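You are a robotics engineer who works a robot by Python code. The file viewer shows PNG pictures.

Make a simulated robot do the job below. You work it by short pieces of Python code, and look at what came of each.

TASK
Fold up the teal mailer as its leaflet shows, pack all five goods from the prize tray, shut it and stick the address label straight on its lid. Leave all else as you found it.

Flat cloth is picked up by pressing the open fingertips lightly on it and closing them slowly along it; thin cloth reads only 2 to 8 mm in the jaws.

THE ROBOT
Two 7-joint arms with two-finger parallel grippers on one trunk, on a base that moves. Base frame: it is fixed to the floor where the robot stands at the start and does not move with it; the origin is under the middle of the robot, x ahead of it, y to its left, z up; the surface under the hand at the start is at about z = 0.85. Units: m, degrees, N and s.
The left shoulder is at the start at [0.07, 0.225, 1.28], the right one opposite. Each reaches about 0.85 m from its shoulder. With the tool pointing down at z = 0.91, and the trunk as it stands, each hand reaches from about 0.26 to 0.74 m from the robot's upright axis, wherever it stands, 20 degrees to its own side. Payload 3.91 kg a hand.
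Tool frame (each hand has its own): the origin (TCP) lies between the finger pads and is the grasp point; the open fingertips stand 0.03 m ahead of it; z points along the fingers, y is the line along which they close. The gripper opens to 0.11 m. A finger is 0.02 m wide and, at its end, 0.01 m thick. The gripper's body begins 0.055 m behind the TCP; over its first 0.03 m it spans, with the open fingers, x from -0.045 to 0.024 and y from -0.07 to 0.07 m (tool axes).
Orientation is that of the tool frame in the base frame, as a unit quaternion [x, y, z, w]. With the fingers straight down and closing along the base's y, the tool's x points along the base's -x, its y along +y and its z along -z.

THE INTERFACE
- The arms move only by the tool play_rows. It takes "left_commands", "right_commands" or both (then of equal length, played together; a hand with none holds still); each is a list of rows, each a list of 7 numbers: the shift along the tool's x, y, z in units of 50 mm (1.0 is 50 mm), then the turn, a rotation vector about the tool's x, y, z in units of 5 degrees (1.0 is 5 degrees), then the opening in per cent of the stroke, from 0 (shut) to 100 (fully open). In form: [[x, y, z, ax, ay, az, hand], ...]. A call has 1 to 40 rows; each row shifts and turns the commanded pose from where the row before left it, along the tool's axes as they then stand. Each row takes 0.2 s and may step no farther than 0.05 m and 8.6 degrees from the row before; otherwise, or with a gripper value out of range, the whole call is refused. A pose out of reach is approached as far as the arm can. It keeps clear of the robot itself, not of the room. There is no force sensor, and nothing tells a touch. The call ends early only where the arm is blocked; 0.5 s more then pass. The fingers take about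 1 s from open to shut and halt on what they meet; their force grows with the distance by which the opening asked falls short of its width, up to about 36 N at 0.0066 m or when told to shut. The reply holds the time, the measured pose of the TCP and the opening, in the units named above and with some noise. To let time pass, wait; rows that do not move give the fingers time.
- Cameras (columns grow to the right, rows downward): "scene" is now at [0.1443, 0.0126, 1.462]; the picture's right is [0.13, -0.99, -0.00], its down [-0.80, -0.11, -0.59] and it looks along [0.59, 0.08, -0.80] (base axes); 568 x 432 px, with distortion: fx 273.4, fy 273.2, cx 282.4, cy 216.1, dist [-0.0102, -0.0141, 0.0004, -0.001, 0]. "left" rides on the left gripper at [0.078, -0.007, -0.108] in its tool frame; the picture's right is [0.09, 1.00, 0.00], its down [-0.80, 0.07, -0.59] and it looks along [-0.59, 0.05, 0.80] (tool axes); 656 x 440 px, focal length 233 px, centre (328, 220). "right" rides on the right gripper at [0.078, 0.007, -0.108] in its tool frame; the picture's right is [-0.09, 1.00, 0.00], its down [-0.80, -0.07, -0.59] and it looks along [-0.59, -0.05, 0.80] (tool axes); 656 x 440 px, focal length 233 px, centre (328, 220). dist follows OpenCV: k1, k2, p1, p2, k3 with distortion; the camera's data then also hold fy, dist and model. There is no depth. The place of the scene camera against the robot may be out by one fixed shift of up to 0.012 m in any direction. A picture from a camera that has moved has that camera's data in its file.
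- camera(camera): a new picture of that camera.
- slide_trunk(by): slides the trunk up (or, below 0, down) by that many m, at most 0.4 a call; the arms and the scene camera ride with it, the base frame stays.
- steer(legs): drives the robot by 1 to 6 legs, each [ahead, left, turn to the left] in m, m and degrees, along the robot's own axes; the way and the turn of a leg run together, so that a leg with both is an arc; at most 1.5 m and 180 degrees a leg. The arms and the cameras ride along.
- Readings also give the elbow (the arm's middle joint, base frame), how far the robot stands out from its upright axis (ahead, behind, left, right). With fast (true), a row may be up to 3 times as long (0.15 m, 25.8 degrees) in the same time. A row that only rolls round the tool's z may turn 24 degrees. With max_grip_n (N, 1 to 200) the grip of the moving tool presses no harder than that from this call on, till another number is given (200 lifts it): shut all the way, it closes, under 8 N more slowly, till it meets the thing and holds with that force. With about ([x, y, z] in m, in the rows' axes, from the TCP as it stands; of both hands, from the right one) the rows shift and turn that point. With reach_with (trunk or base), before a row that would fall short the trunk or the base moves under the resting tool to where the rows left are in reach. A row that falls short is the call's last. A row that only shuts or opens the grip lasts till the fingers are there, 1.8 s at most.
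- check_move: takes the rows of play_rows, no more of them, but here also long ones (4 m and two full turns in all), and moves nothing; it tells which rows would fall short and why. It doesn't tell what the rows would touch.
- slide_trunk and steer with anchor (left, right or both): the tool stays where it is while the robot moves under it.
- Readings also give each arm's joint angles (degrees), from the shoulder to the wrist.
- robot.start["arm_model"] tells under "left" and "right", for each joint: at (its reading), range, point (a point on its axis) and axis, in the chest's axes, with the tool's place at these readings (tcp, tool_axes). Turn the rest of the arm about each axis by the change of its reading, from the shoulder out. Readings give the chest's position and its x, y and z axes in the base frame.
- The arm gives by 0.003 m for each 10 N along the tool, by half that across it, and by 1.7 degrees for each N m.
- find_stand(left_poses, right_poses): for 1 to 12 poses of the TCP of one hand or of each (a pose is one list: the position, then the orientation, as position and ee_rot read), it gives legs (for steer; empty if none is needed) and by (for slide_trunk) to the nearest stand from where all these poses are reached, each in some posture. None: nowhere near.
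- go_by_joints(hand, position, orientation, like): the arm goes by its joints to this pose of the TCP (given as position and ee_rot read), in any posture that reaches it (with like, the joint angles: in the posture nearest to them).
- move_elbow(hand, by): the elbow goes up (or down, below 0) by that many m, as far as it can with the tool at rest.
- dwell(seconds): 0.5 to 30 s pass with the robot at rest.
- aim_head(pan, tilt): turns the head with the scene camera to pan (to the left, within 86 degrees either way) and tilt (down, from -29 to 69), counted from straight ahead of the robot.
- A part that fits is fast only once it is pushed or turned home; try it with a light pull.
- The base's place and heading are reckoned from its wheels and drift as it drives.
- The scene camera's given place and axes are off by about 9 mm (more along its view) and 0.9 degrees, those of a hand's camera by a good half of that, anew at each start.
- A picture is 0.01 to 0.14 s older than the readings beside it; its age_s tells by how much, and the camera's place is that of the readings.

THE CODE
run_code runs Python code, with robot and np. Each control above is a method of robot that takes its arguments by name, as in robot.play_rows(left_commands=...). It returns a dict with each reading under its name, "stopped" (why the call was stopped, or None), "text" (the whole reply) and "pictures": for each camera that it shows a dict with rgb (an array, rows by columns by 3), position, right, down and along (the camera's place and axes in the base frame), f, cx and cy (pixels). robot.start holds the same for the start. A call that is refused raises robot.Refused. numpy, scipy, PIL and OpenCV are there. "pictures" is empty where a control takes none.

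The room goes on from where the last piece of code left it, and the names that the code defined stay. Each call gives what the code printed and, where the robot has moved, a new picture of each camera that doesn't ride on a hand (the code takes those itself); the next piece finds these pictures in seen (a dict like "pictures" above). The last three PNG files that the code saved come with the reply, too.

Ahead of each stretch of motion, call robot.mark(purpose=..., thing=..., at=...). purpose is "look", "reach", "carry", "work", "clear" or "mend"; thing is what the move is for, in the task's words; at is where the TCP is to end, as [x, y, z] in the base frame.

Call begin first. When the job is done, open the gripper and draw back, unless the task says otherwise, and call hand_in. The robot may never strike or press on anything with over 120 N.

Request:
begin()

```text
The code runs in /workdir/runs/start0.
t: 0.0
left_position: [0.4631, 0.2226, 1.1011]
left_ee_rot: [0.0, 1.0, -0.001, -0.002]
left_opening: 0.1102
left_joint angles: [121.4, 47.4, -113.5, 108.2, -83.8, 19.6, 147.6]
left_elbow: [0.2566, 0.4332, 1.3849]
right_position: [0.4976, -0.1181, 1.0681]
right_ee_rot: [0.0, 1.0, -0.001, -0.002]
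right_opening: 0.1099
right_joint angles: [107.6, 29.3, -103.7, 95.1, -83.8, 14.7, 154.8]
right_elbow: [0.3302, -0.3566, 1.3555]
trunk travel left (down, up): [-0.775, 0.165]
robot x, y, heading: [0.001, -0.0031, -0.1]
stands out: [0.547, 0.265, 0.51, 0.426]
chest position: [0.0056, 0.0003, 1.2794]
chest axes: [[1.0, 0.0, -0.0044], [0.0, 1.0, -0.0005], [0.0044, 0.0005, 1.0]]
head pan, tilt: [7.7, 53.3]
at 0 s; pictures: scene
```

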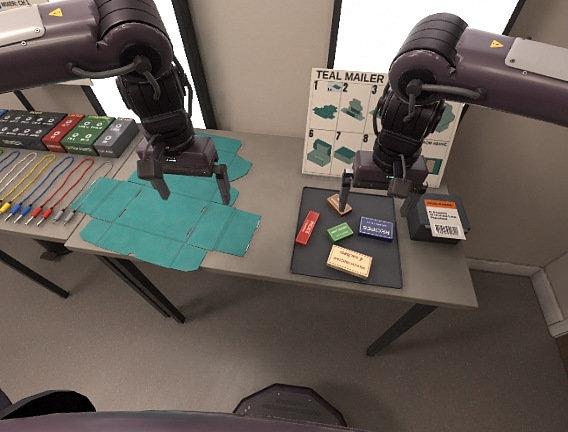

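```python
from PIL import Image
import cv2, json
print(robot.start.keys())
print(robot.start['text'])
print(robot.start['arm_model'])
def save(p,name,s=2):
    im=Image.fromarray(p['rgb']); im=im.resize((im.width*s,im.height*s),Image.LANCZOS); im.save(name)
P={}
for c in ['scene','left','right']:
    r=robot.camera(camera=c); p=r['pictures'][c]; P[c]=p
    print({k:v for k,v in p.items() if k!='rgb'})
    save(p,c+'.png',3 if c=='scene' else 2)
```

```text
dict_keys(['stopped', 'text', 't', 'left_position', 'left_ee_rot', 'left_opening', 'left_joint angles', 'left_elbow', 'right_position', 'right_ee_rot', 'right_opening', 'right_joint angles', 'right_elbow', 'trunk travel left (down, up)', 'robot x, y, heading', 'stands out', 'chest position', 'chest axes', 'head pan, tilt', 'pictures', 'arm_model'])
t: 0.0
left_position: [0.4631, 0.2226, 1.1011]
left_ee_rot: [0.0, 1.0, -0.001, -0.002]
left_opening: 0.1102
left_joint angles: [121.4, 47.4, -113.5, 108.2, -83.8, 19.6, 147.6]
left_elbow: [0.2566, 0.4332, 1.3849]
right_position: [0.4976, -0.1181, 1.0681]
right_ee_rot: [0.0, 1.0, -0.001, -0.002]
right_opening: 0.1099
right_joint angles: [107.6, 29.3, -103.7, 95.1, -83.8, 14.7, 154.8]
right_elbow: [0.3302, -0.3566, 1.3555]
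trunk travel left (down, up): [-0.775, 0.165]
robot x, y, heading: [0.001, -0.0031, -0.1]
stands out: [0.547, 0.265, 0.51, 0.426]
chest position: [0.0056, 0.0003, 1.2794]
chest axes: [[1.0, 0.0, -0.0044], [0.0, 1.0, -0.0005], [0.0044, 0.0005, 1.0]]
head pan, tilt: [7.7, 53.3]
{'left': {'at': [121.41, 47.36, -113.52, 108.17, -83.82, 19.64, 147.57], 'range': [[-66.0, 170.0], [-23.0, 147.0], [-147.0, 147.0], [2.0, 144.0], [-84.0, 84.0], [-115.0, 115.0], [-172.0, 172.0]], 'point': [[0.0643, 0.1543, 0.0006], [0.0643, 0.2243, 0.0006], [0.1162, 0.2905, 0.0326], [0.253, 0.4325, 0.1077], [0.4298, 0.2091, 0.0867], [0.4516, 0.2227, 0.0163], [0.452, 0.2227, -0.0387]], 'axis': [[0.0, -1.0, -0.0005], [-0.5249, -0.0005, 0.8511], [-0.5765, -0.7355, -0.3559], [0.2315, 0.2708, -0.9344], [-0.7921, -0.5051, -0.3426], [-0.5365, 0.8439, -0.0037], [-0.0078, -0.0006, 1.0]], 'slides': [False, False, False, False, False, False, False], 'tcp': [0.4531, 0.2228, -0.1737], 'tool_axes': [[-1.0, -0.0003, -0.0078], [-0.0003, 1.0, 0.0006], [0.0078, 0.0006, -1.0]]}, 'right': {'at': [107.63, 29.29, -103.66, 95.11, -83.76, 14.65, 154.81], 'range': [[-66.0, 170.0], [-23.0, 147.0], [-147.0, 147.0], [2.0, 144.0], [-84.0, 84.0], [-115.0, 115.0], [-172.0, 172.0]], 'point': [[0.0643, -0.1557, 0.0004], [0.0643, -0.2257, 0.0004], [0.139, -0.2697, 0.0244], [0.3238, -0.3556, 0.0791], [0.4693, -0.1108, 0.0552], [0.487, -0.1189, -0.0172], [0.4874, -0.1189, -0.0722]], 'axis': [[0.0, -1.0, -0.0005], [0.3071, 0.0005, -0.9517], [0.83, -0.4894, 0.2676], [-0.1884, 0.2054, 0.9604], [0.8734, -0.412, 0.2595], [0.4259, 0.9048, 0.0032], [0.0075, 0.0, -1.0]], 'slides': [False, False, False, False, False, False, False], 'tcp': [0.4884, -0.1189, -0.2072], 'tool_axes': [[-1.0, 0.0003, -0.0075], [0.0003, 1.0, 0.0], [0.0075, 0.0, -1.0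]]}}
{'position': array([0.1443, 0.0126, 1.462 ]), 'right': array([ 1.333e-01, -9.911e-01, -1.000e-04]), 'down': array([-0.7978, -0.1073, -0.5934]), 'along': array([ 0.588 ,  0.0791, -0.8049]), 'f': 273.4, 'cx': 282.4, 'cy': 216.1, 'fy': 273.2, 'dist': array([-0.0102, -0.0141,  0.0004, -0.001 ,  0.    ]), 'model': 'radial', 'age_s': 0.038}
{'position': array([0.385 , 0.2189, 1.2096]), 'right': array([-8.800e-02,  9.961e-01, -7.000e-04]), 'down': array([0.8008, 0.0712, 0.5946]), 'along': array([ 0.5924,  0.0518, -0.8039]), 'f': 233.2, 'cx': 328.0, 'cy': 220.0, 'age_s': 0.018}
{'position': array([ 0.4208, -0.1113,  1.1776]), 'right': array([ 8.760e-02,  9.962e-01, -7.000e-04]), 'down': array([ 0.8022, -0.0702,  0.5929]), 'along': array([ 0.5906, -0.0525, -0.8052]), 'f': 233.2, 'cx': 328.0, 'cy': 220.0, 'age_s': 0.016}
at 0 s; pictures: scene.png, left.png, right.png
```

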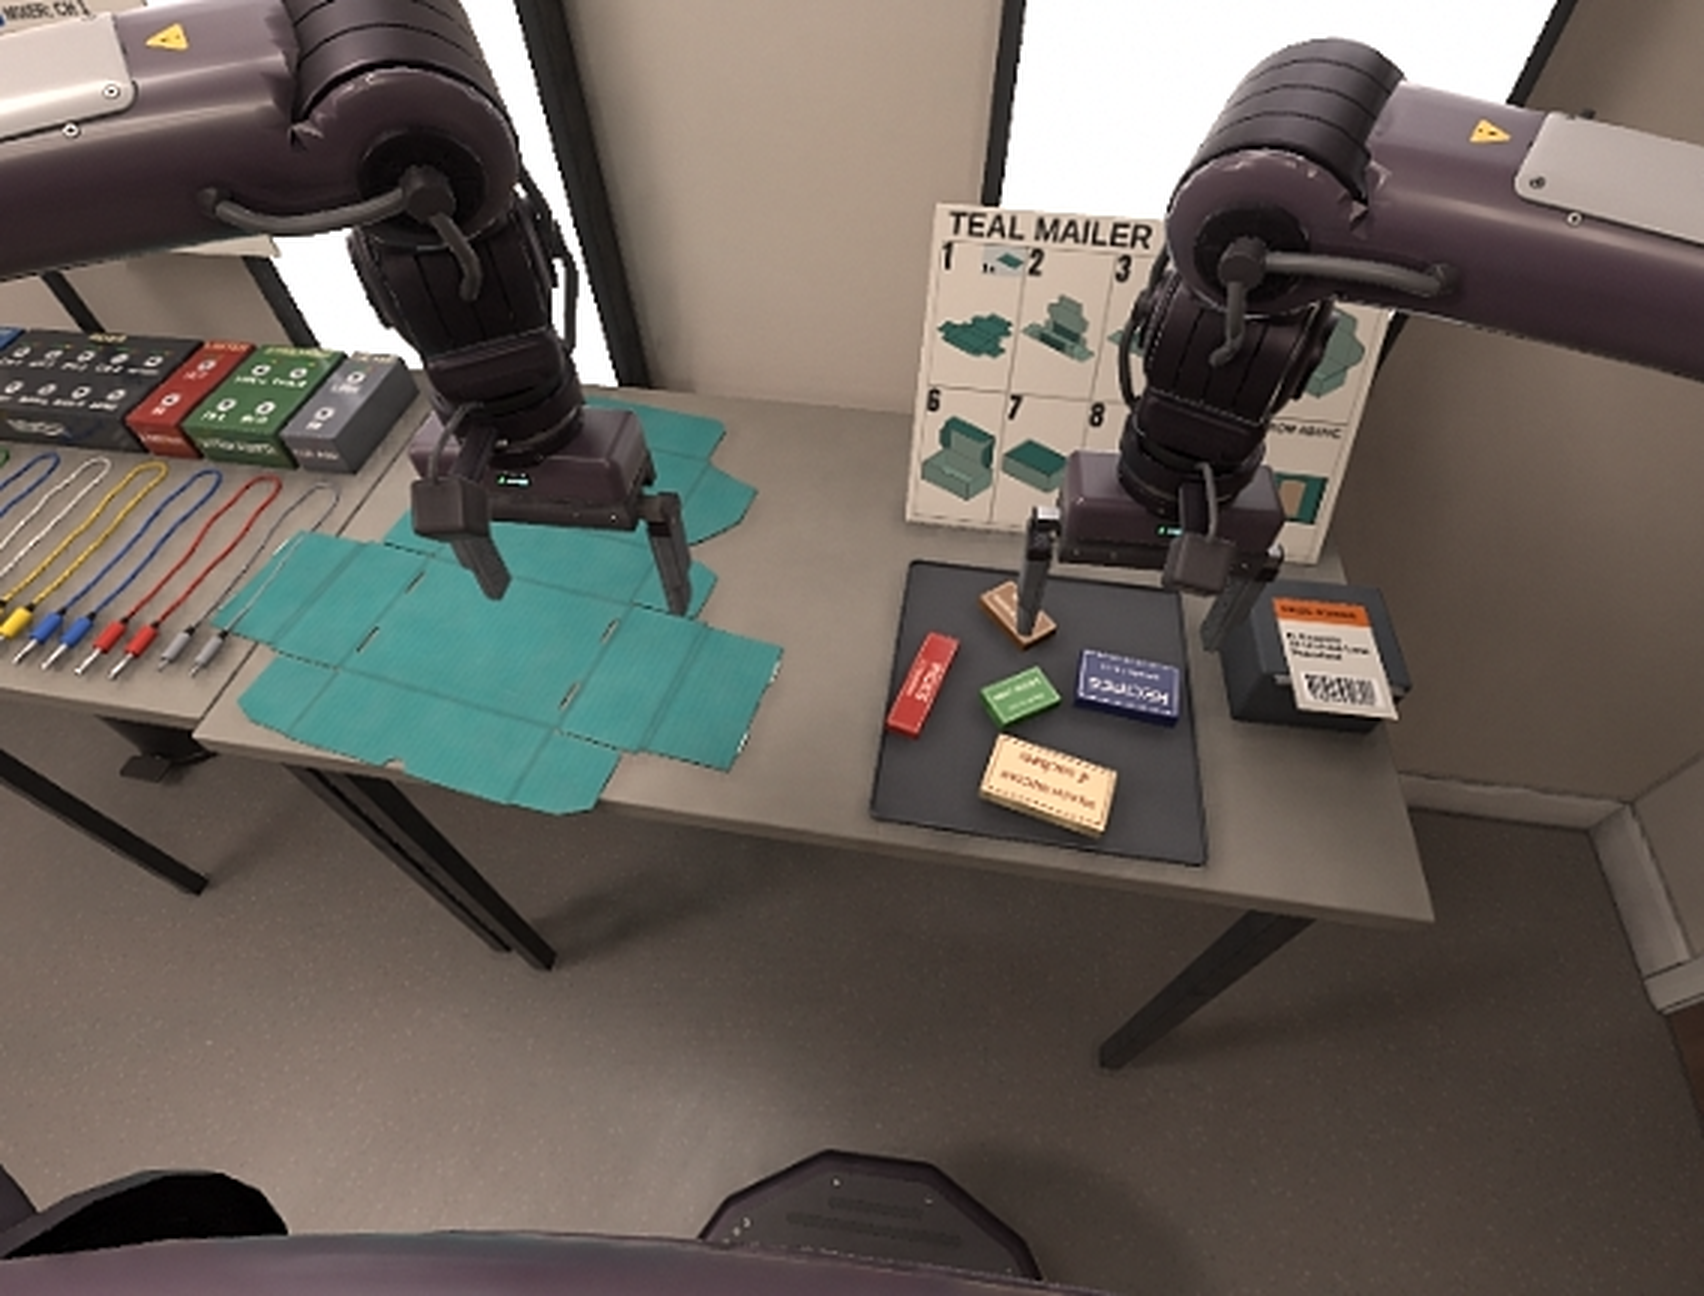

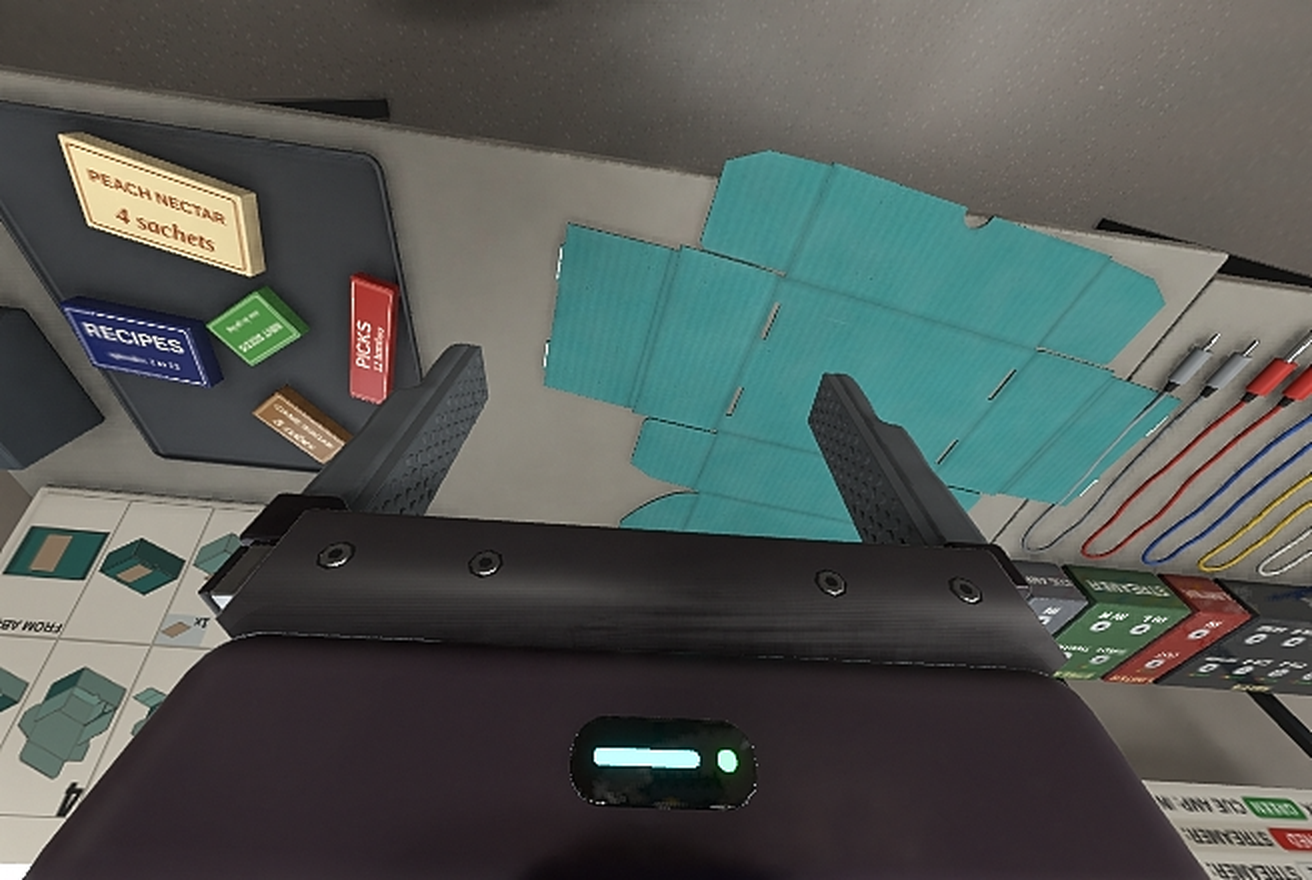

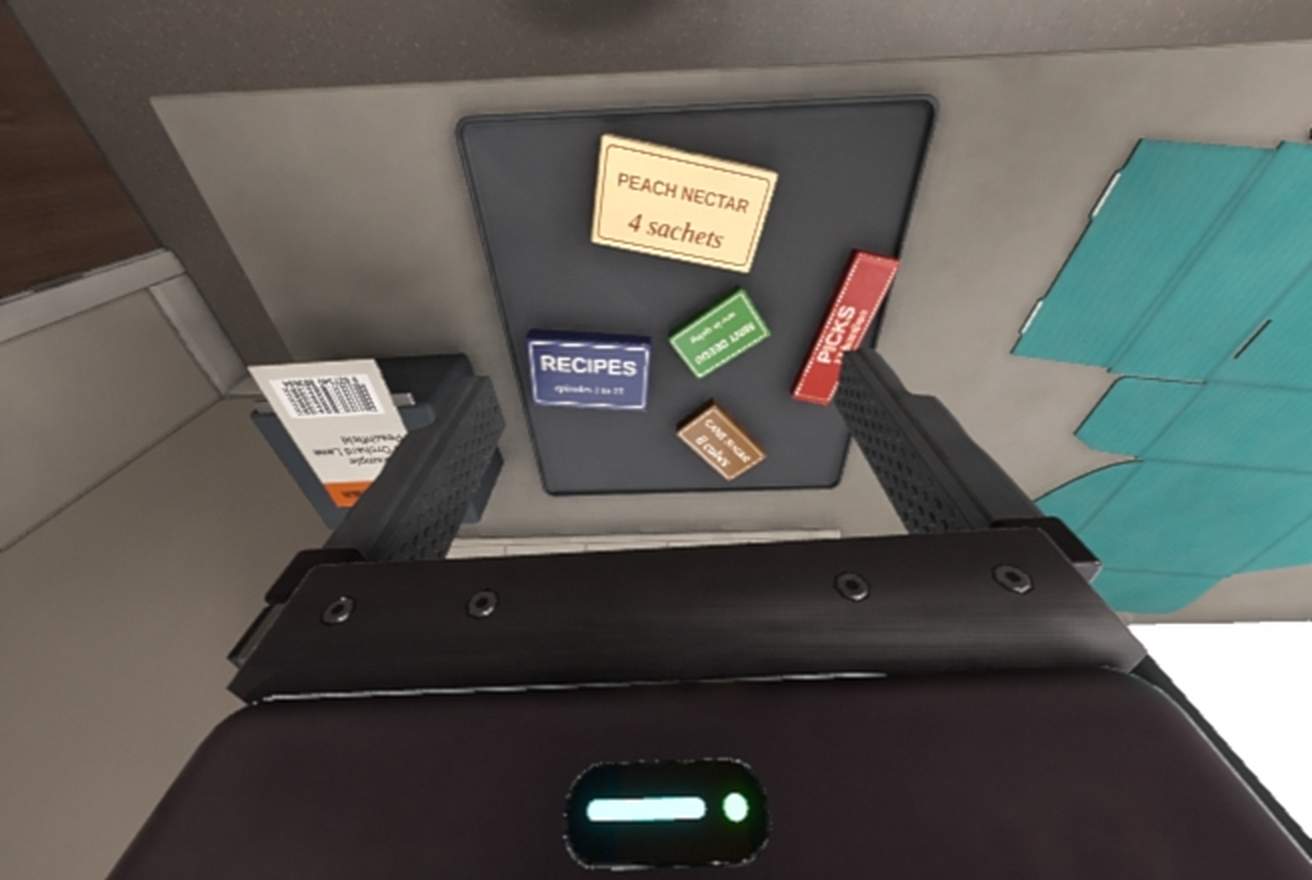

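```python
from scipy.spatial.transform import Rotation as Rot
np.set_printoptions(precision=4,suppress=True,linewidth=160)
def ray(p,u,v):
    if 'dist' in p:
        K=np.array([[p['f'],0,p['cx']],[0,p['fy'],p['cy']],[0,0,1.]])
        x,y=cv2.undistortPoints(np.array([[[u,v]]],float),K,np.array(p['dist']))[0,0]
    else:
        x=(u-p['cx'])/p['f']; y=(v-p['cy'])/p['f']
    d=np.array(p['along'])+x*np.array(p['right'])+y*np.array(p['down'])
    return d/np.linalg.norm(d)
def onz(p,u,v,z=0.85):
    d=ray(p,u,v); o=np.array(p['position']); return o+d*(z-o[2])/d[2]
def proj(p,X):
    X=np.atleast_2d(X)-np.array(p['position'])
    c=np.stack([X@p['right'],X@p['down'],X@p['along']],1)
    x=c[:,0]/c[:,2]; y=c[:,1]/c[:,2]
    if 'dist' in p:
        k1,k2,p1,p2,k3=p['dist']; r2=x*x+y*y; rad=1+k1*r2+k2*r2*r2+k3*r2**3
        x,y=x*rad+2*p1*x*y+p2*(r2+2*x*x), y*rad+p1*(r2+2*y*y)+2*p2*x*y
    return np.stack([p['f']*x+p['cx'],p.get('fy',p['f'])*y+p['cy']],1)
def tri(*obs):
    A=np.zeros((3,3)); b=np.zeros(3); L=[]
    for p,u,v in obs:
        d=ray(p,u,v); o=np.array(p['position']); M=np.eye(3)-np.outer(d,d); A+=M; b+=M@o; L.append((M,o))
    X=np.linalg.solve(A,b); return X,[float(np.linalg.norm(M@(X-o))) for M,o in L]
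def crop(p,box,name,s=6,rot=False):
    im=Image.fromarray(p['rgb']).crop(box); im=im.resize((im.width*s,im.height*s),Image.BICUBIC)
    if rot: im=im.rotate(180)
    im.save(name)
def ortho(p,x0,x1,y0,y1,z=0.85,res=0.0005,name=None,grid=0.05):
    xs=np.arange(x1,x0,-res); ys=np.arange(y1,y0,-res)
    XX,YY=np.meshgrid(xs,ys,indexing='ij')
    uv=proj(p,np.stack([XX.ravel(),YY.ravel(),np.full(XX.size,z)],1)).reshape(len(xs),len(ys),2).astype(np.float32)
    im=cv2.remap(p['rgb'],uv[...,0],uv[...,1],cv2.INTER_CUBIC)
    if grid:
        for x in np.arange(np.ceil(x0/grid)*grid,x1,grid):
            r=int(round((x1-x)/res)); cv2.line(im,(0,r),(12,r),(255,255,0),1); cv2.putText(im,'%.2f'%x,(14,r+4),0,0.4,(255,255,0),1)
            for y in np.arange(np.ceil(y0/grid)*grid,y1,grid):
                c=int(round((y1-y)/res)); cv2.drawMarker(im,(c,r),(255,255,0),cv2.MARKER_CROSS,6,1)
        for y in np.arange(np.ceil(y0/grid)*grid,y1,grid):
            c=int(round((y1-y)/res)); cv2.putText(im,'%.2f'%y,(c-14,12),0,0.4,(255,255,0),1)
    if name: Image.fromarray(im).save(name)
    return im
P0=dict(P)
ortho(P['scene'],0.3,0.9,-0.1,0.7,name='a.png',res=0.0007)
ortho(P['left'],0.3,0.9,-0.1,0.7,name='b.png',res=0.0007)
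crop(P['left'],(480,130,656,310),'c.png',6)
# triangulate a few corners
print(tri((P['scene'],783/3,647/3),(P['left'],545/2,386/2),(P['right'],1012/2,353/2)))
print(tri((P['scene'],727/3,770/3),(P['left'],568/2,224/2),(P['right'],1141/2,140/2)))
for uv in [(906,520),(1320,563),(937,203)]: print(onz(P['scene'],uv[0]/3,uv[1]/3))
```

```text
(array([0.5946, 0.1379, 0.8522]), [0.010493953145387635, 0.003779041725064302, 0.006909310598572546])
(array([0.461 , 0.1618, 0.8526]), [0.010447622004544679, 0.0029647685579153966, 0.007846464744303852])
[0.7654 0.0339 0.85  ]
[ 0.7615 -0.3871  0.85  ]
[1.4663 0.0487 0.85  ]
at 0 s; pictures: a.png, b.png, c.png
```

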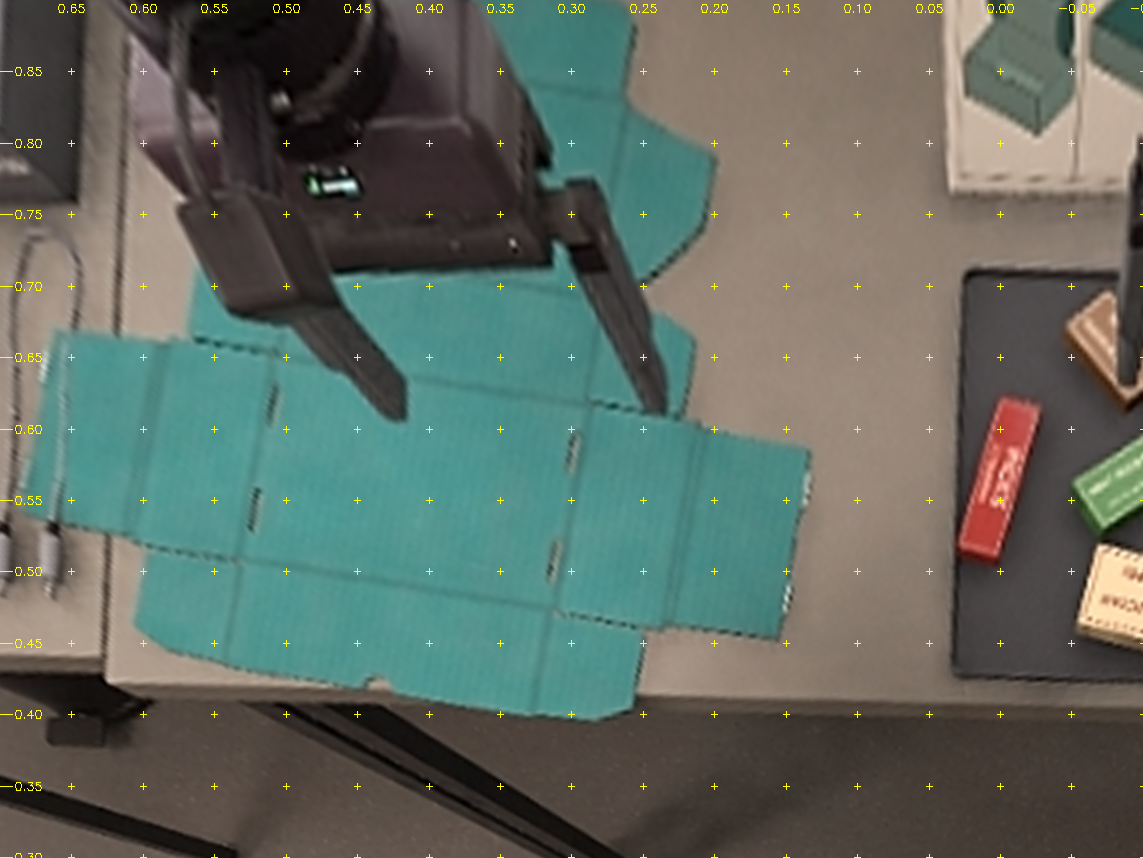

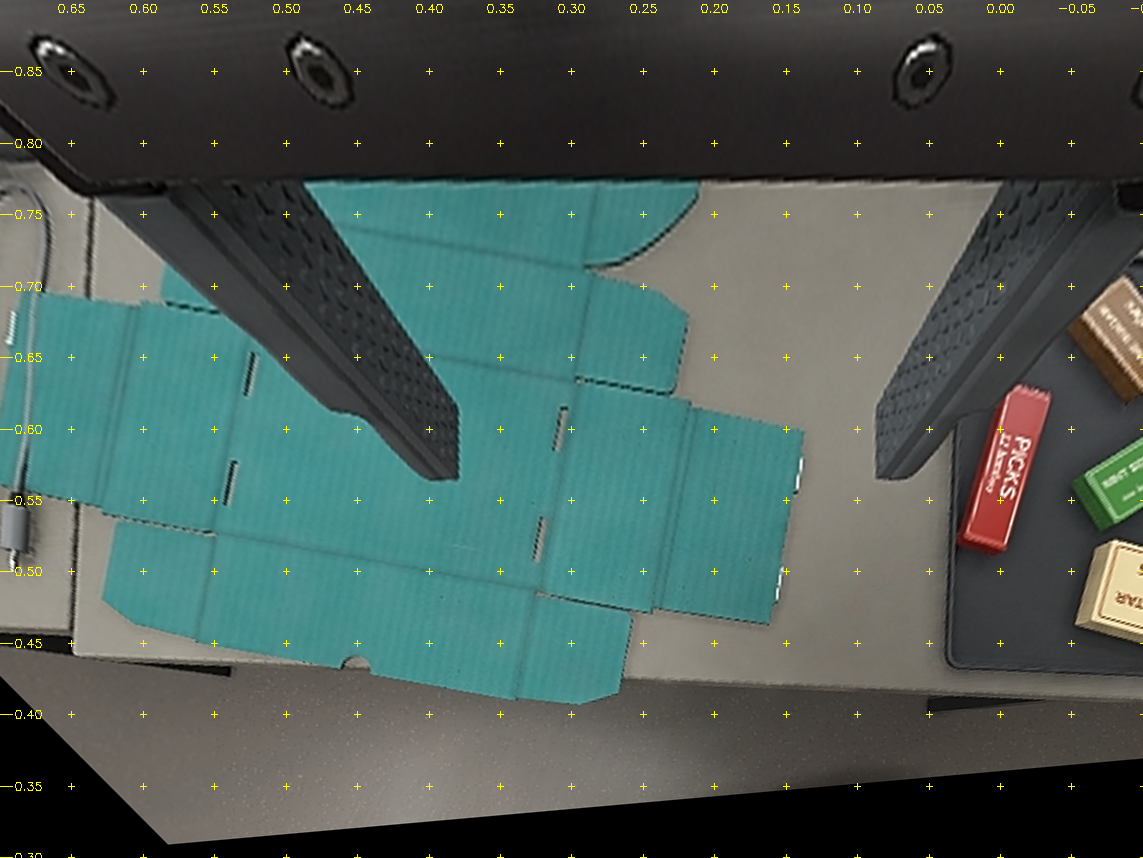

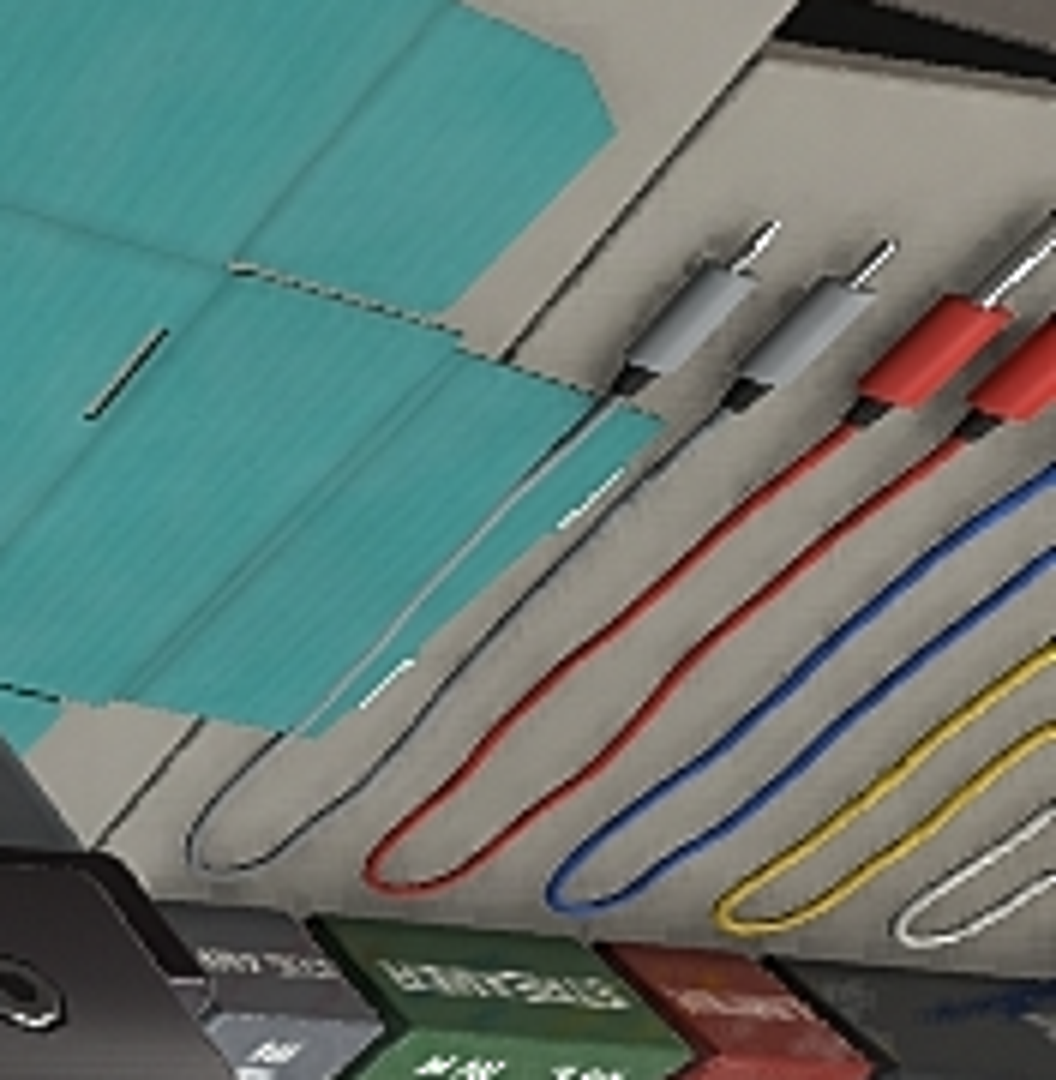

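```python
from scipy.spatial.transform import Slerp
LAST=robot.start
def meas(h,r=None):
    r=r or LAST
    return np.array(r[h+'_position'],float),Rot.from_quat(r[h+'_ee_rot'])
CMD={h:[*meas(h),100.0] for h in ('left','right')}
DOWN=Rot.from_quat([0,1,0,0])
def frame(z,y):
    z=np.array(z,float); z/=np.linalg.norm(z); y=np.array(y,float); y-=z*(y@z); y/=np.linalg.norm(y)
    return Rot.from_matrix(np.stack([np.cross(y,z),y,z],1))
def Rz(a): return Rot.from_euler('z',a,degrees=True)
def Ry(a): return Rot.from_euler('y',a,degrees=True)
def Rx(a): return Rot.from_euler('x',a,degrees=True)
def interp(start,wps,v=0.04,w=8.0):
    """wps: (pos,R,grip[,nrows]) -> list of poses, one per row"""
    out=[]; p,R,g=start
    for wp in wps:
        p1=p if wp[0] is None else np.array(wp[0],float); R1=R if wp[1] is None else wp[1]; g1=g if (len(wp)<3 or wp[2] is None) else wp[2]
        rv=(R.inv()*R1).as_rotvec()
        n=max(1,int(np.ceil(max(np.linalg.norm(p1-p)/v,np.degrees(np.linalg.norm(rv))/w)-1e-9)))
        if len(wp)>3 and wp[3]: n=max(wp[3],int(np.ceil(max(np.linalg.norm(p1-p)/0.049,np.degrees(np.linalg.norm(rv))/8.5)-1e-9)))
        for i in range(1,n+1):
            t=i/n; out.append((p+(p1-p)*t,R*Rot.from_rotvec(rv*t),g+(g1-g)*t))
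        p,R,g=p1,R1,g1
    return out
def torows(start,poses):
    rows=[]; p,R,g=start
    for p1,R1,g1 in poses:
        rows.append([*(R.inv().apply(p1-p)/0.05),*(np.degrees((R.inv()*R1).as_rotvec())/5),float(np.clip(g1,0,100))]); p,R=p1,R1
    return [[float(x) for x in r] for r in rows]
def plan(left=None,right=None,v=0.04,w=8.0):
    Q={}
    for h,wps in (('left',left),('right',right)):
        if wps: Q[h]=interp(CMD[h],wps,v,w)
    n=max(len(q) for q in Q.values())
    for h in Q: Q[h]=Q[h]+[Q[h][-1]]*(n-len(Q[h]))
    return Q,n
def check(left=None,right=None,v=0.04,w=8.0):
    Q,n=plan(left,right,v,w)
    if n>40: print('rows',n,'(first 40 checked)')
    r=robot.check_move(**{h+'_commands':torows(CMD[h],Q[h][:40]) for h in Q}); print(r['text']); return r
def status(r=None):
    r=r or LAST
    for h in ('left','right'):
        p,R=meas(h,r); e=p-CMD[h][0]; a=np.degrees((R*CMD[h][1].inv()).as_rotvec())
        print(h,'p',p,'err mm',np.round(e*1000,1),'rot err',np.round(a,1),'open',r[h+'_opening'],'q',r[h+'_joint angles'])
def go(left=None,right=None,v=0.04,w=8.0,quiet=False,**kw):
    global LAST
    Q,n=plan(left,right,v,w)
    for i in range(0,n,40):
        args={h+'_commands':torows(CMD[h],Q[h][i:i+40]) for h in Q}
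        r=robot.play_rows(**args,**kw); LAST=r
        for h in Q: CMD[h]=list(Q[h][i:i+40][-1])
        if r['stopped']:
            print('STOPPED',r['stopped']); print(r['text']); status()
            for h in Q: CMD[h]=[*meas(h),CMD[h][2]]
            return False
    if not quiet: status()
    return True
def cam(c):
    p=robot.camera(camera=c)['pictures'][c]; P[c]=p; return p
Rl=Ry(-58)*DOWN
print(Rl.as_matrix())
campos=np.array([0.54,-0.177,1.08])
tcp=campos-Rl.apply([0.078,0.007,-0.108]); print(tcp)
check(right=[(tcp,Rl,100)])
```

```text
[[-0.5299  0.      0.848 ]
 [ 0.      1.      0.    ]
 [-0.848   0.     -0.5299]]
[ 0.6729 -0.184   1.0889]
every row is in reach
at 0 s; pictures: scene
```

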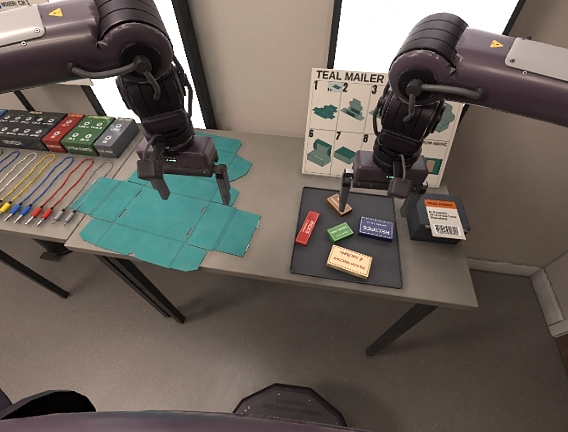

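```python
robot.mark(purpose='look',thing='leaflet',at=list(map(float,tcp)))
go(right=[(tcp,Rl,100)])
p=cam('right'); PL1=p
crop(p,(100,0,556,300),'a.png',4,rot=True)
```

```text
left p [0.4632 0.2221 1.101 ] err mm [ 0.1 -0.5 -0.1] rot err [0. 0. 0.] open 0.1102 q [121.3, 47.3, -113.5, 108.1, -83.8, 19.6, 147.6]
right p [ 0.6688 -0.1862  1.0908] err mm [-4.1 -2.2  1.9] rot err [ 0.  -0.2  0. ] open 0.1099 q [105.6, 45.2, -116.6, 101.7, -34.3, -38.6, 133.7]
at 3 s; pictures: scene, a.png
```

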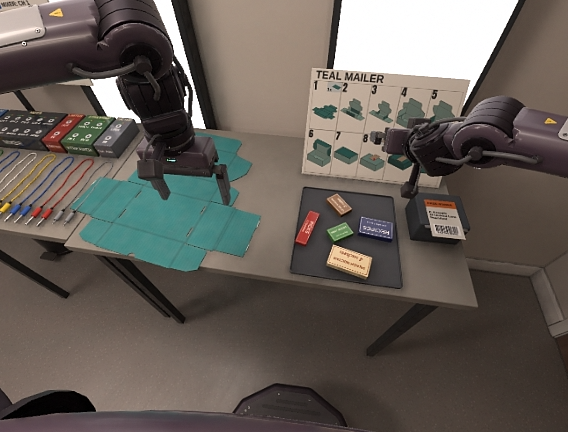

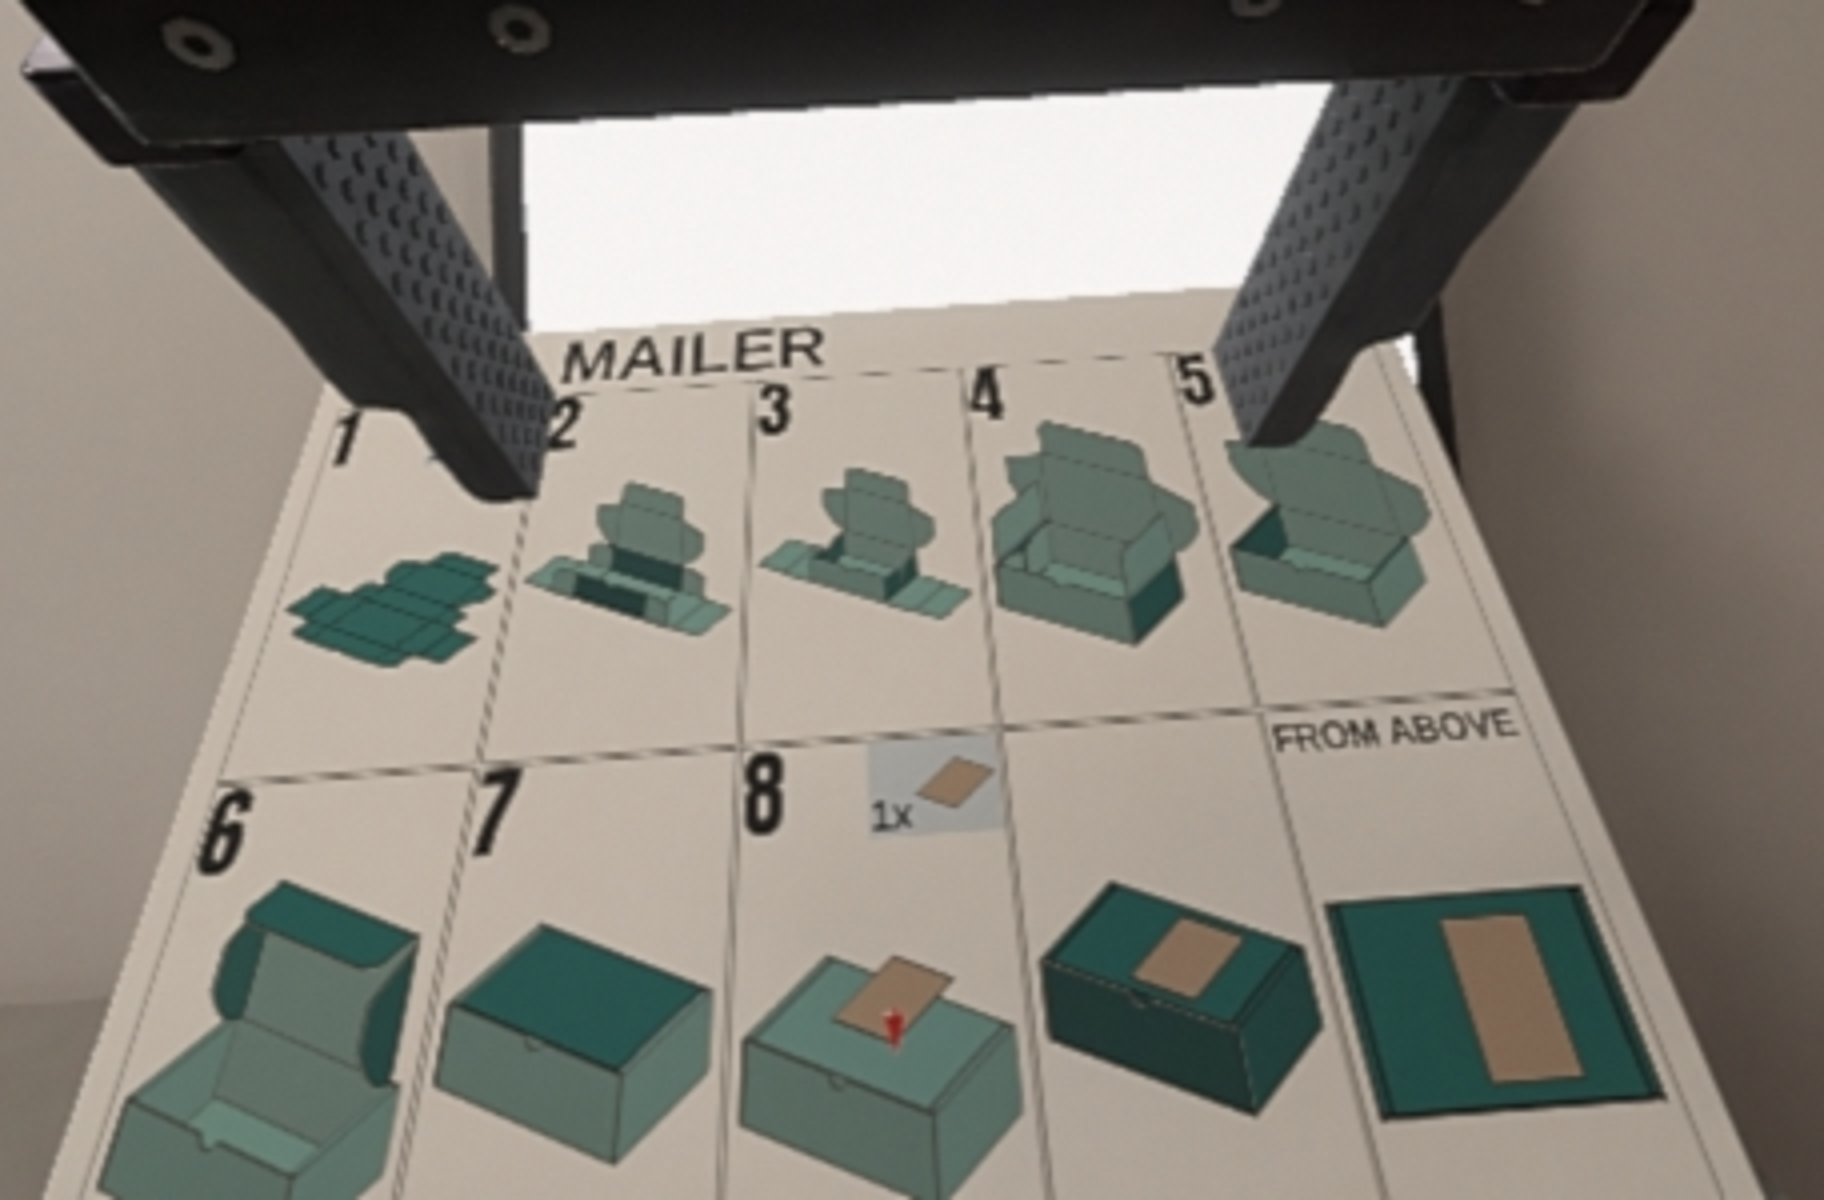

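```python
print(LAST['text'])
r=robot.camera(camera='right'); print(r['text'])
ims=[robot.camera(camera='right')['pictures']['right']['rgb'].astype(float) for i in range(6)]
avg=np.mean(ims,0).astype(np.uint8)
# cell grid corners in rotated crop coords -> original px
def c2o(x,y): return (556-x/4-0.5, 300-y/4-0.5)
src=np.float32([c2o(752,382),c2o(1172,352),c2o(1258,712),c2o(740,748)])
W,H=420,700
dst=np.float32([[2*W,0],[4*W,0],[4*W,H],[2*W,H]])+np.float32([30,30])
Hm=cv2.getPerspectiveTransform(src,dst)
out=cv2.warpPerspective(avg,Hm,(5*W+60,2*H+60),flags=cv2.INTER_CUBIC)
out=np.clip(out.astype(float)*1.3,0,255).astype(np.uint8)
Image.fromarray(out).save('a.png')
crop(cam('scene'),(300,60,480,190),'b.png',8)
```

```text
t: 2.9
left_position: [0.4632, 0.2221, 1.101]
left_ee_rot: [0.0, 1.0, -0.001, -0.002]
left_opening: 0.1102
left_joint angles: [121.3, 47.3, -113.5, 108.1, -83.8, 19.6, 147.6]
left_elbow: [0.2566, 0.4332, 1.3849]
right_position: [0.6688, -0.1862, 1.0908]
right_ee_rot: [0.0, 0.874, 0.0, 0.486]
right_opening: 0.1099
right_joint angles: [105.6, 45.2, -116.6, 101.7, -34.3, -38.6, 133.7]
right_elbow: [0.2879, -0.4256, 1.3307]
right joints allow a turn about the tool's z of: [190.0, -320.0]
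trunk travel left (down, up): [-0.775, 0.165]
robot x, y, heading: [0.001, -0.0031, -0.1]
stands out: [0.7, 0.265, 0.509, 0.503]
chest position: [0.0055, -0.0002, 1.2796]
chest axes: [[1.0, 0.0, -0.0044], [0.0, 1.0, -0.0002], [0.0044, 0.0002, 1.0]]
head pan, tilt: [7.7, 53.3]
taken
at 3 s; pictures: b.png
```

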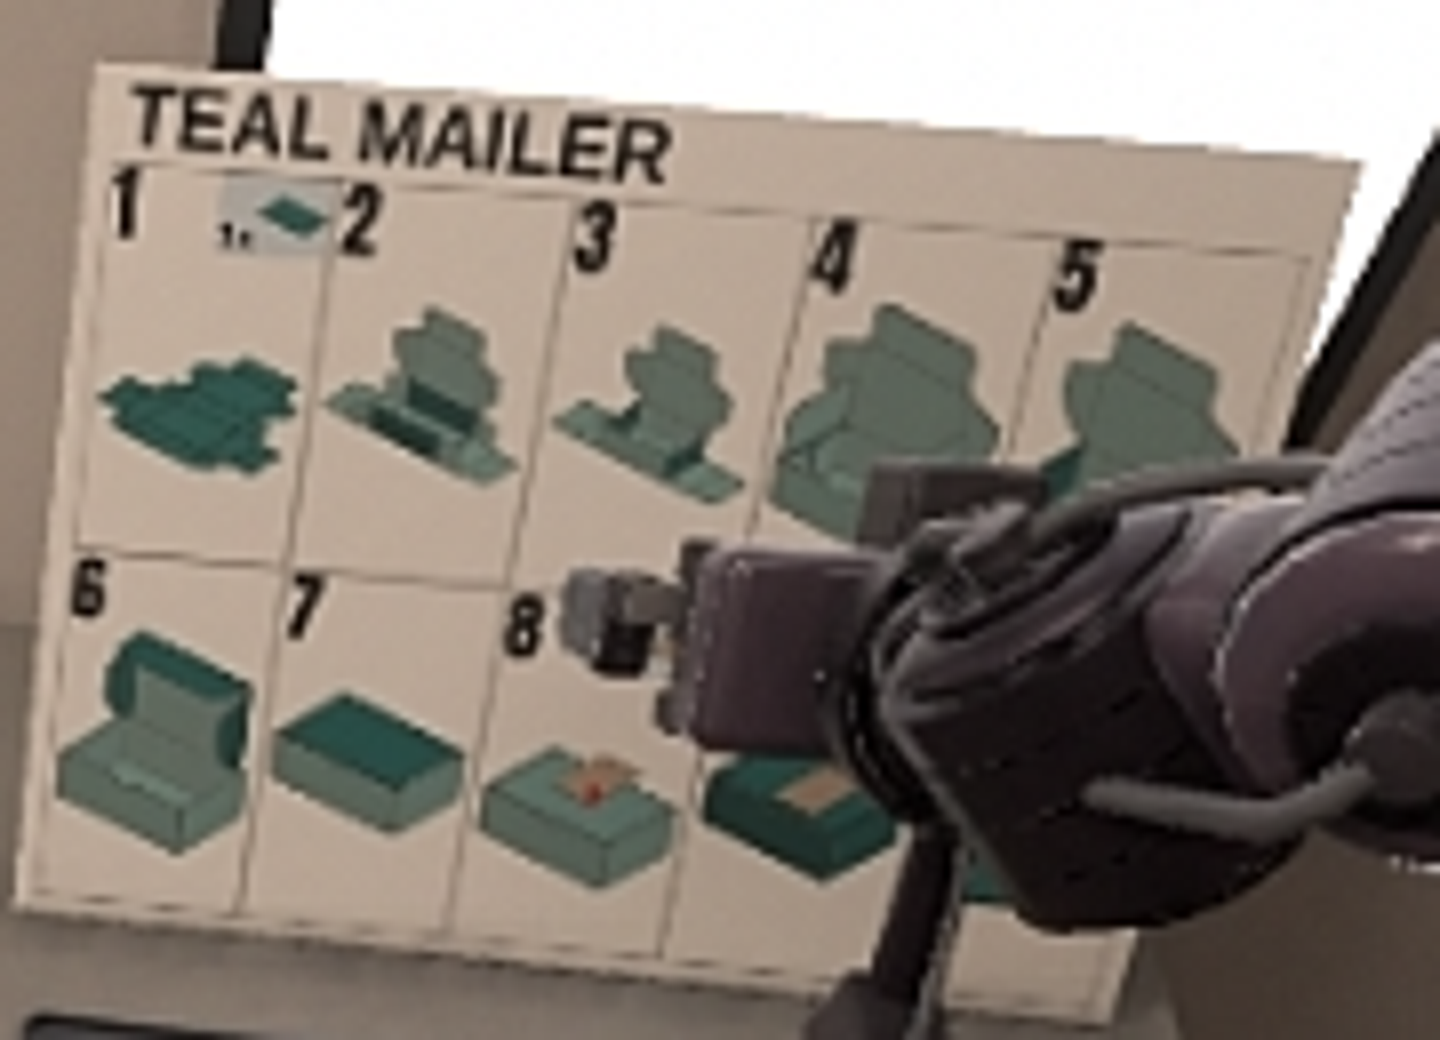

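View /workdir/runs/start0/a.png

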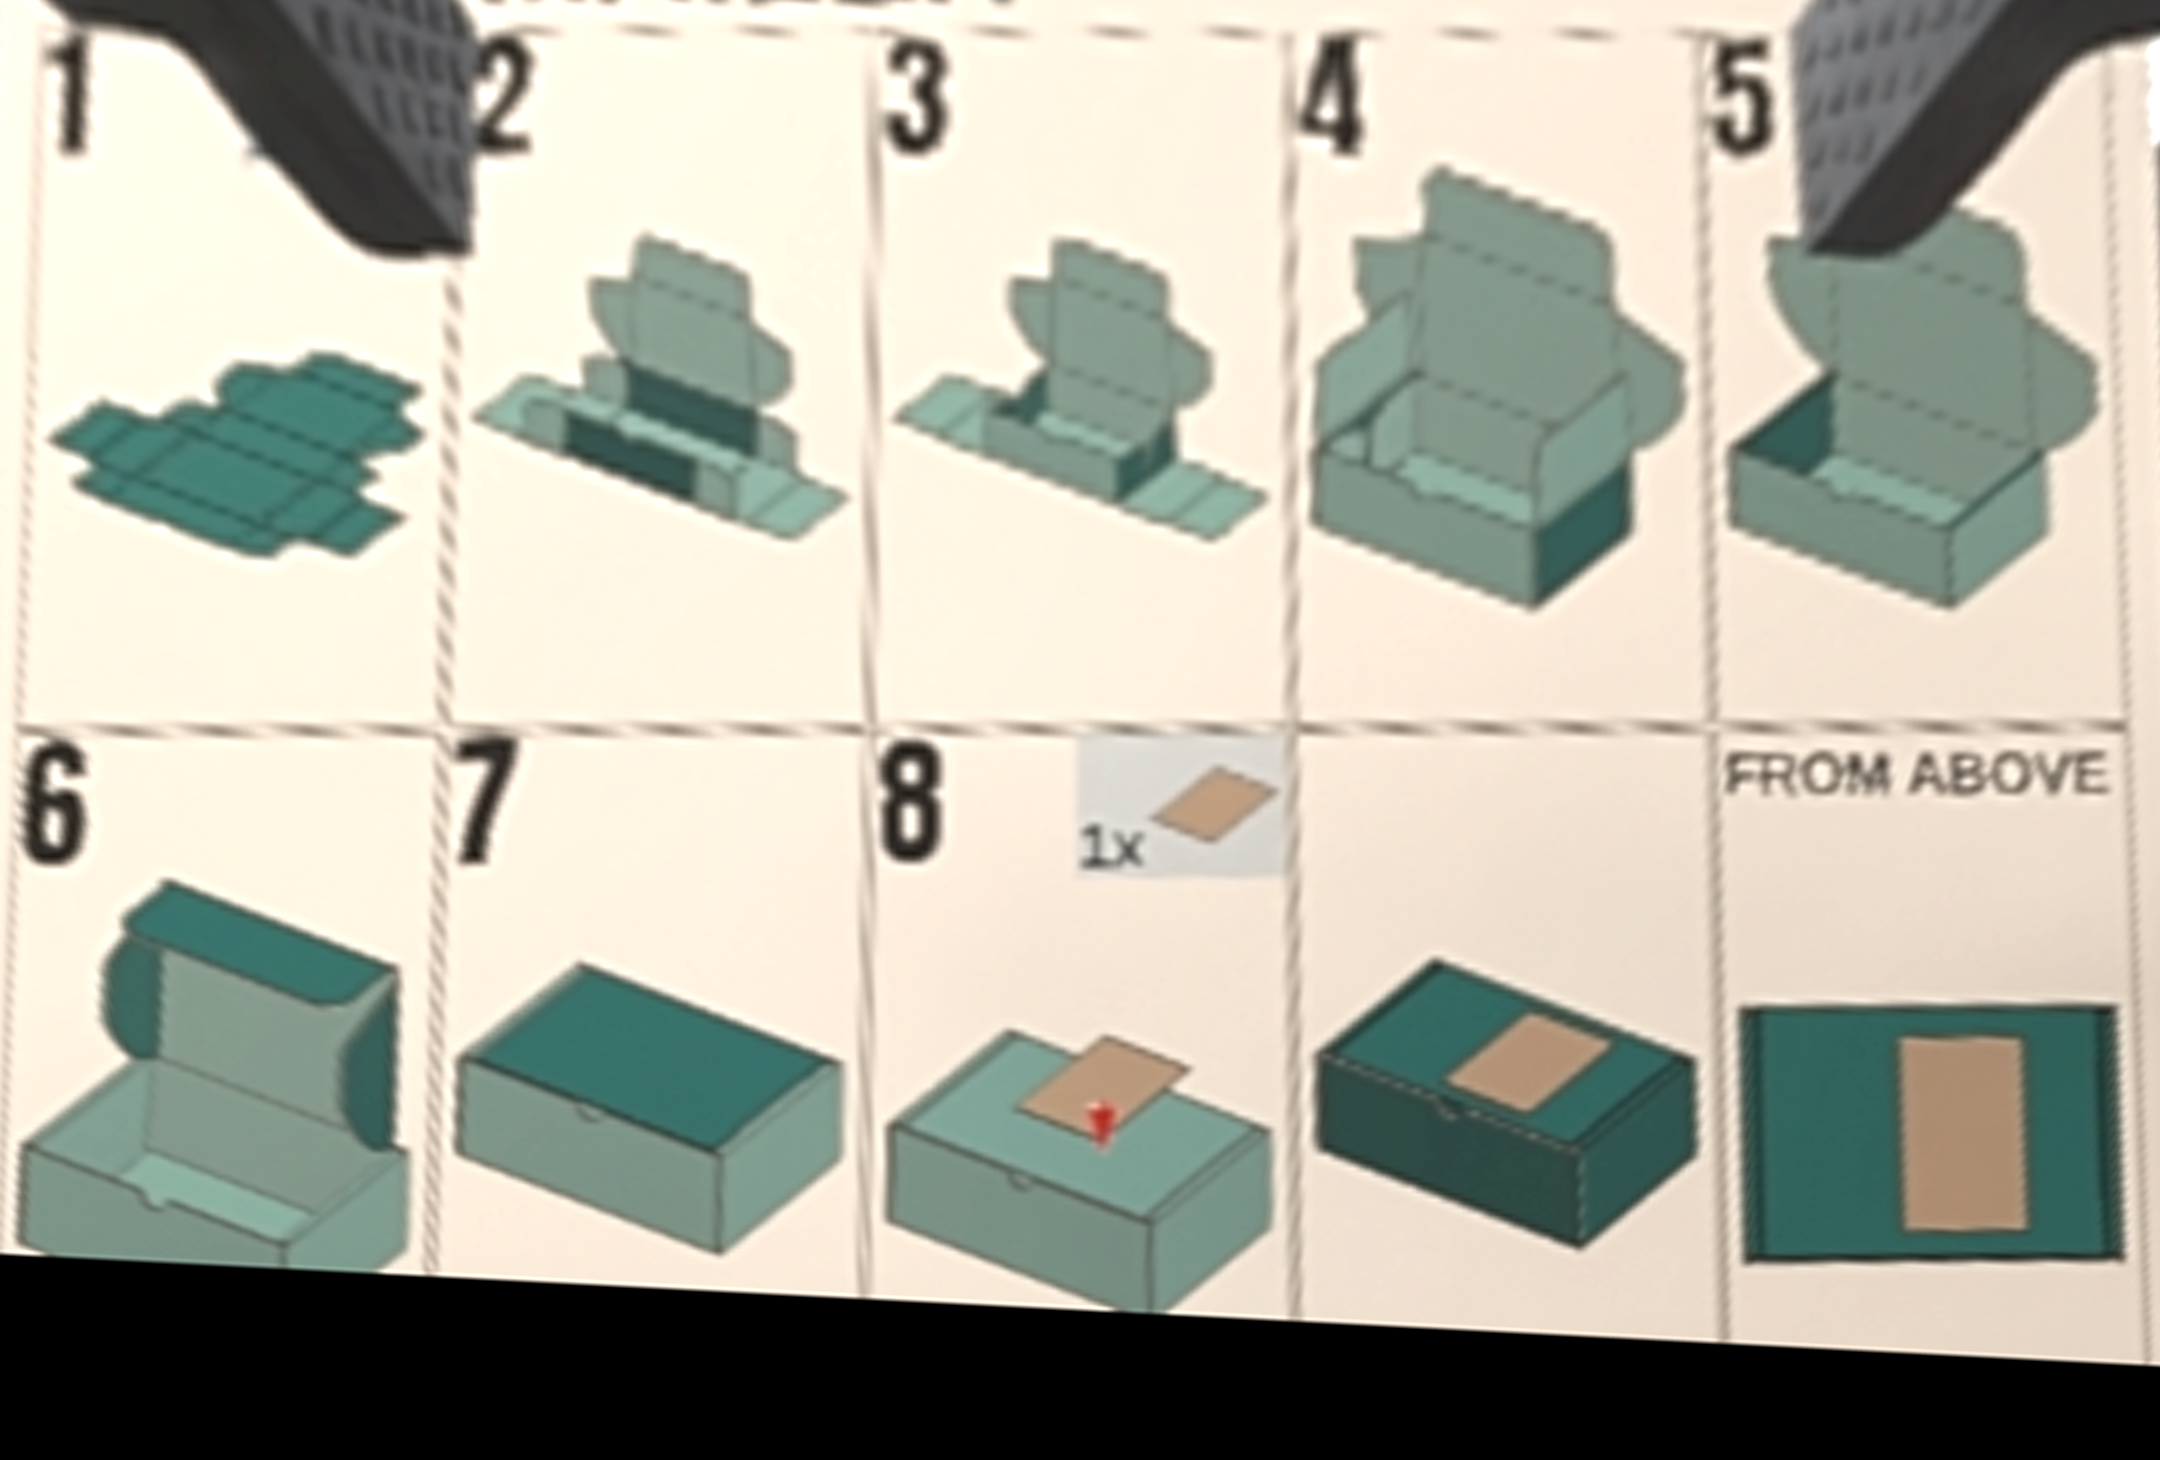

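```python
PS1=cam('scene')
robot.mark(purpose='look',thing='floor on the way to the mailer',at=list(map(float,meas('left')[0])))
r=robot.aim_head(pan=60,tilt=55); LAST=r
PS2=cam('scene'); save(PS2,'b.png',2)
```

```text
at 4 s; pictures: scene, b.png
```

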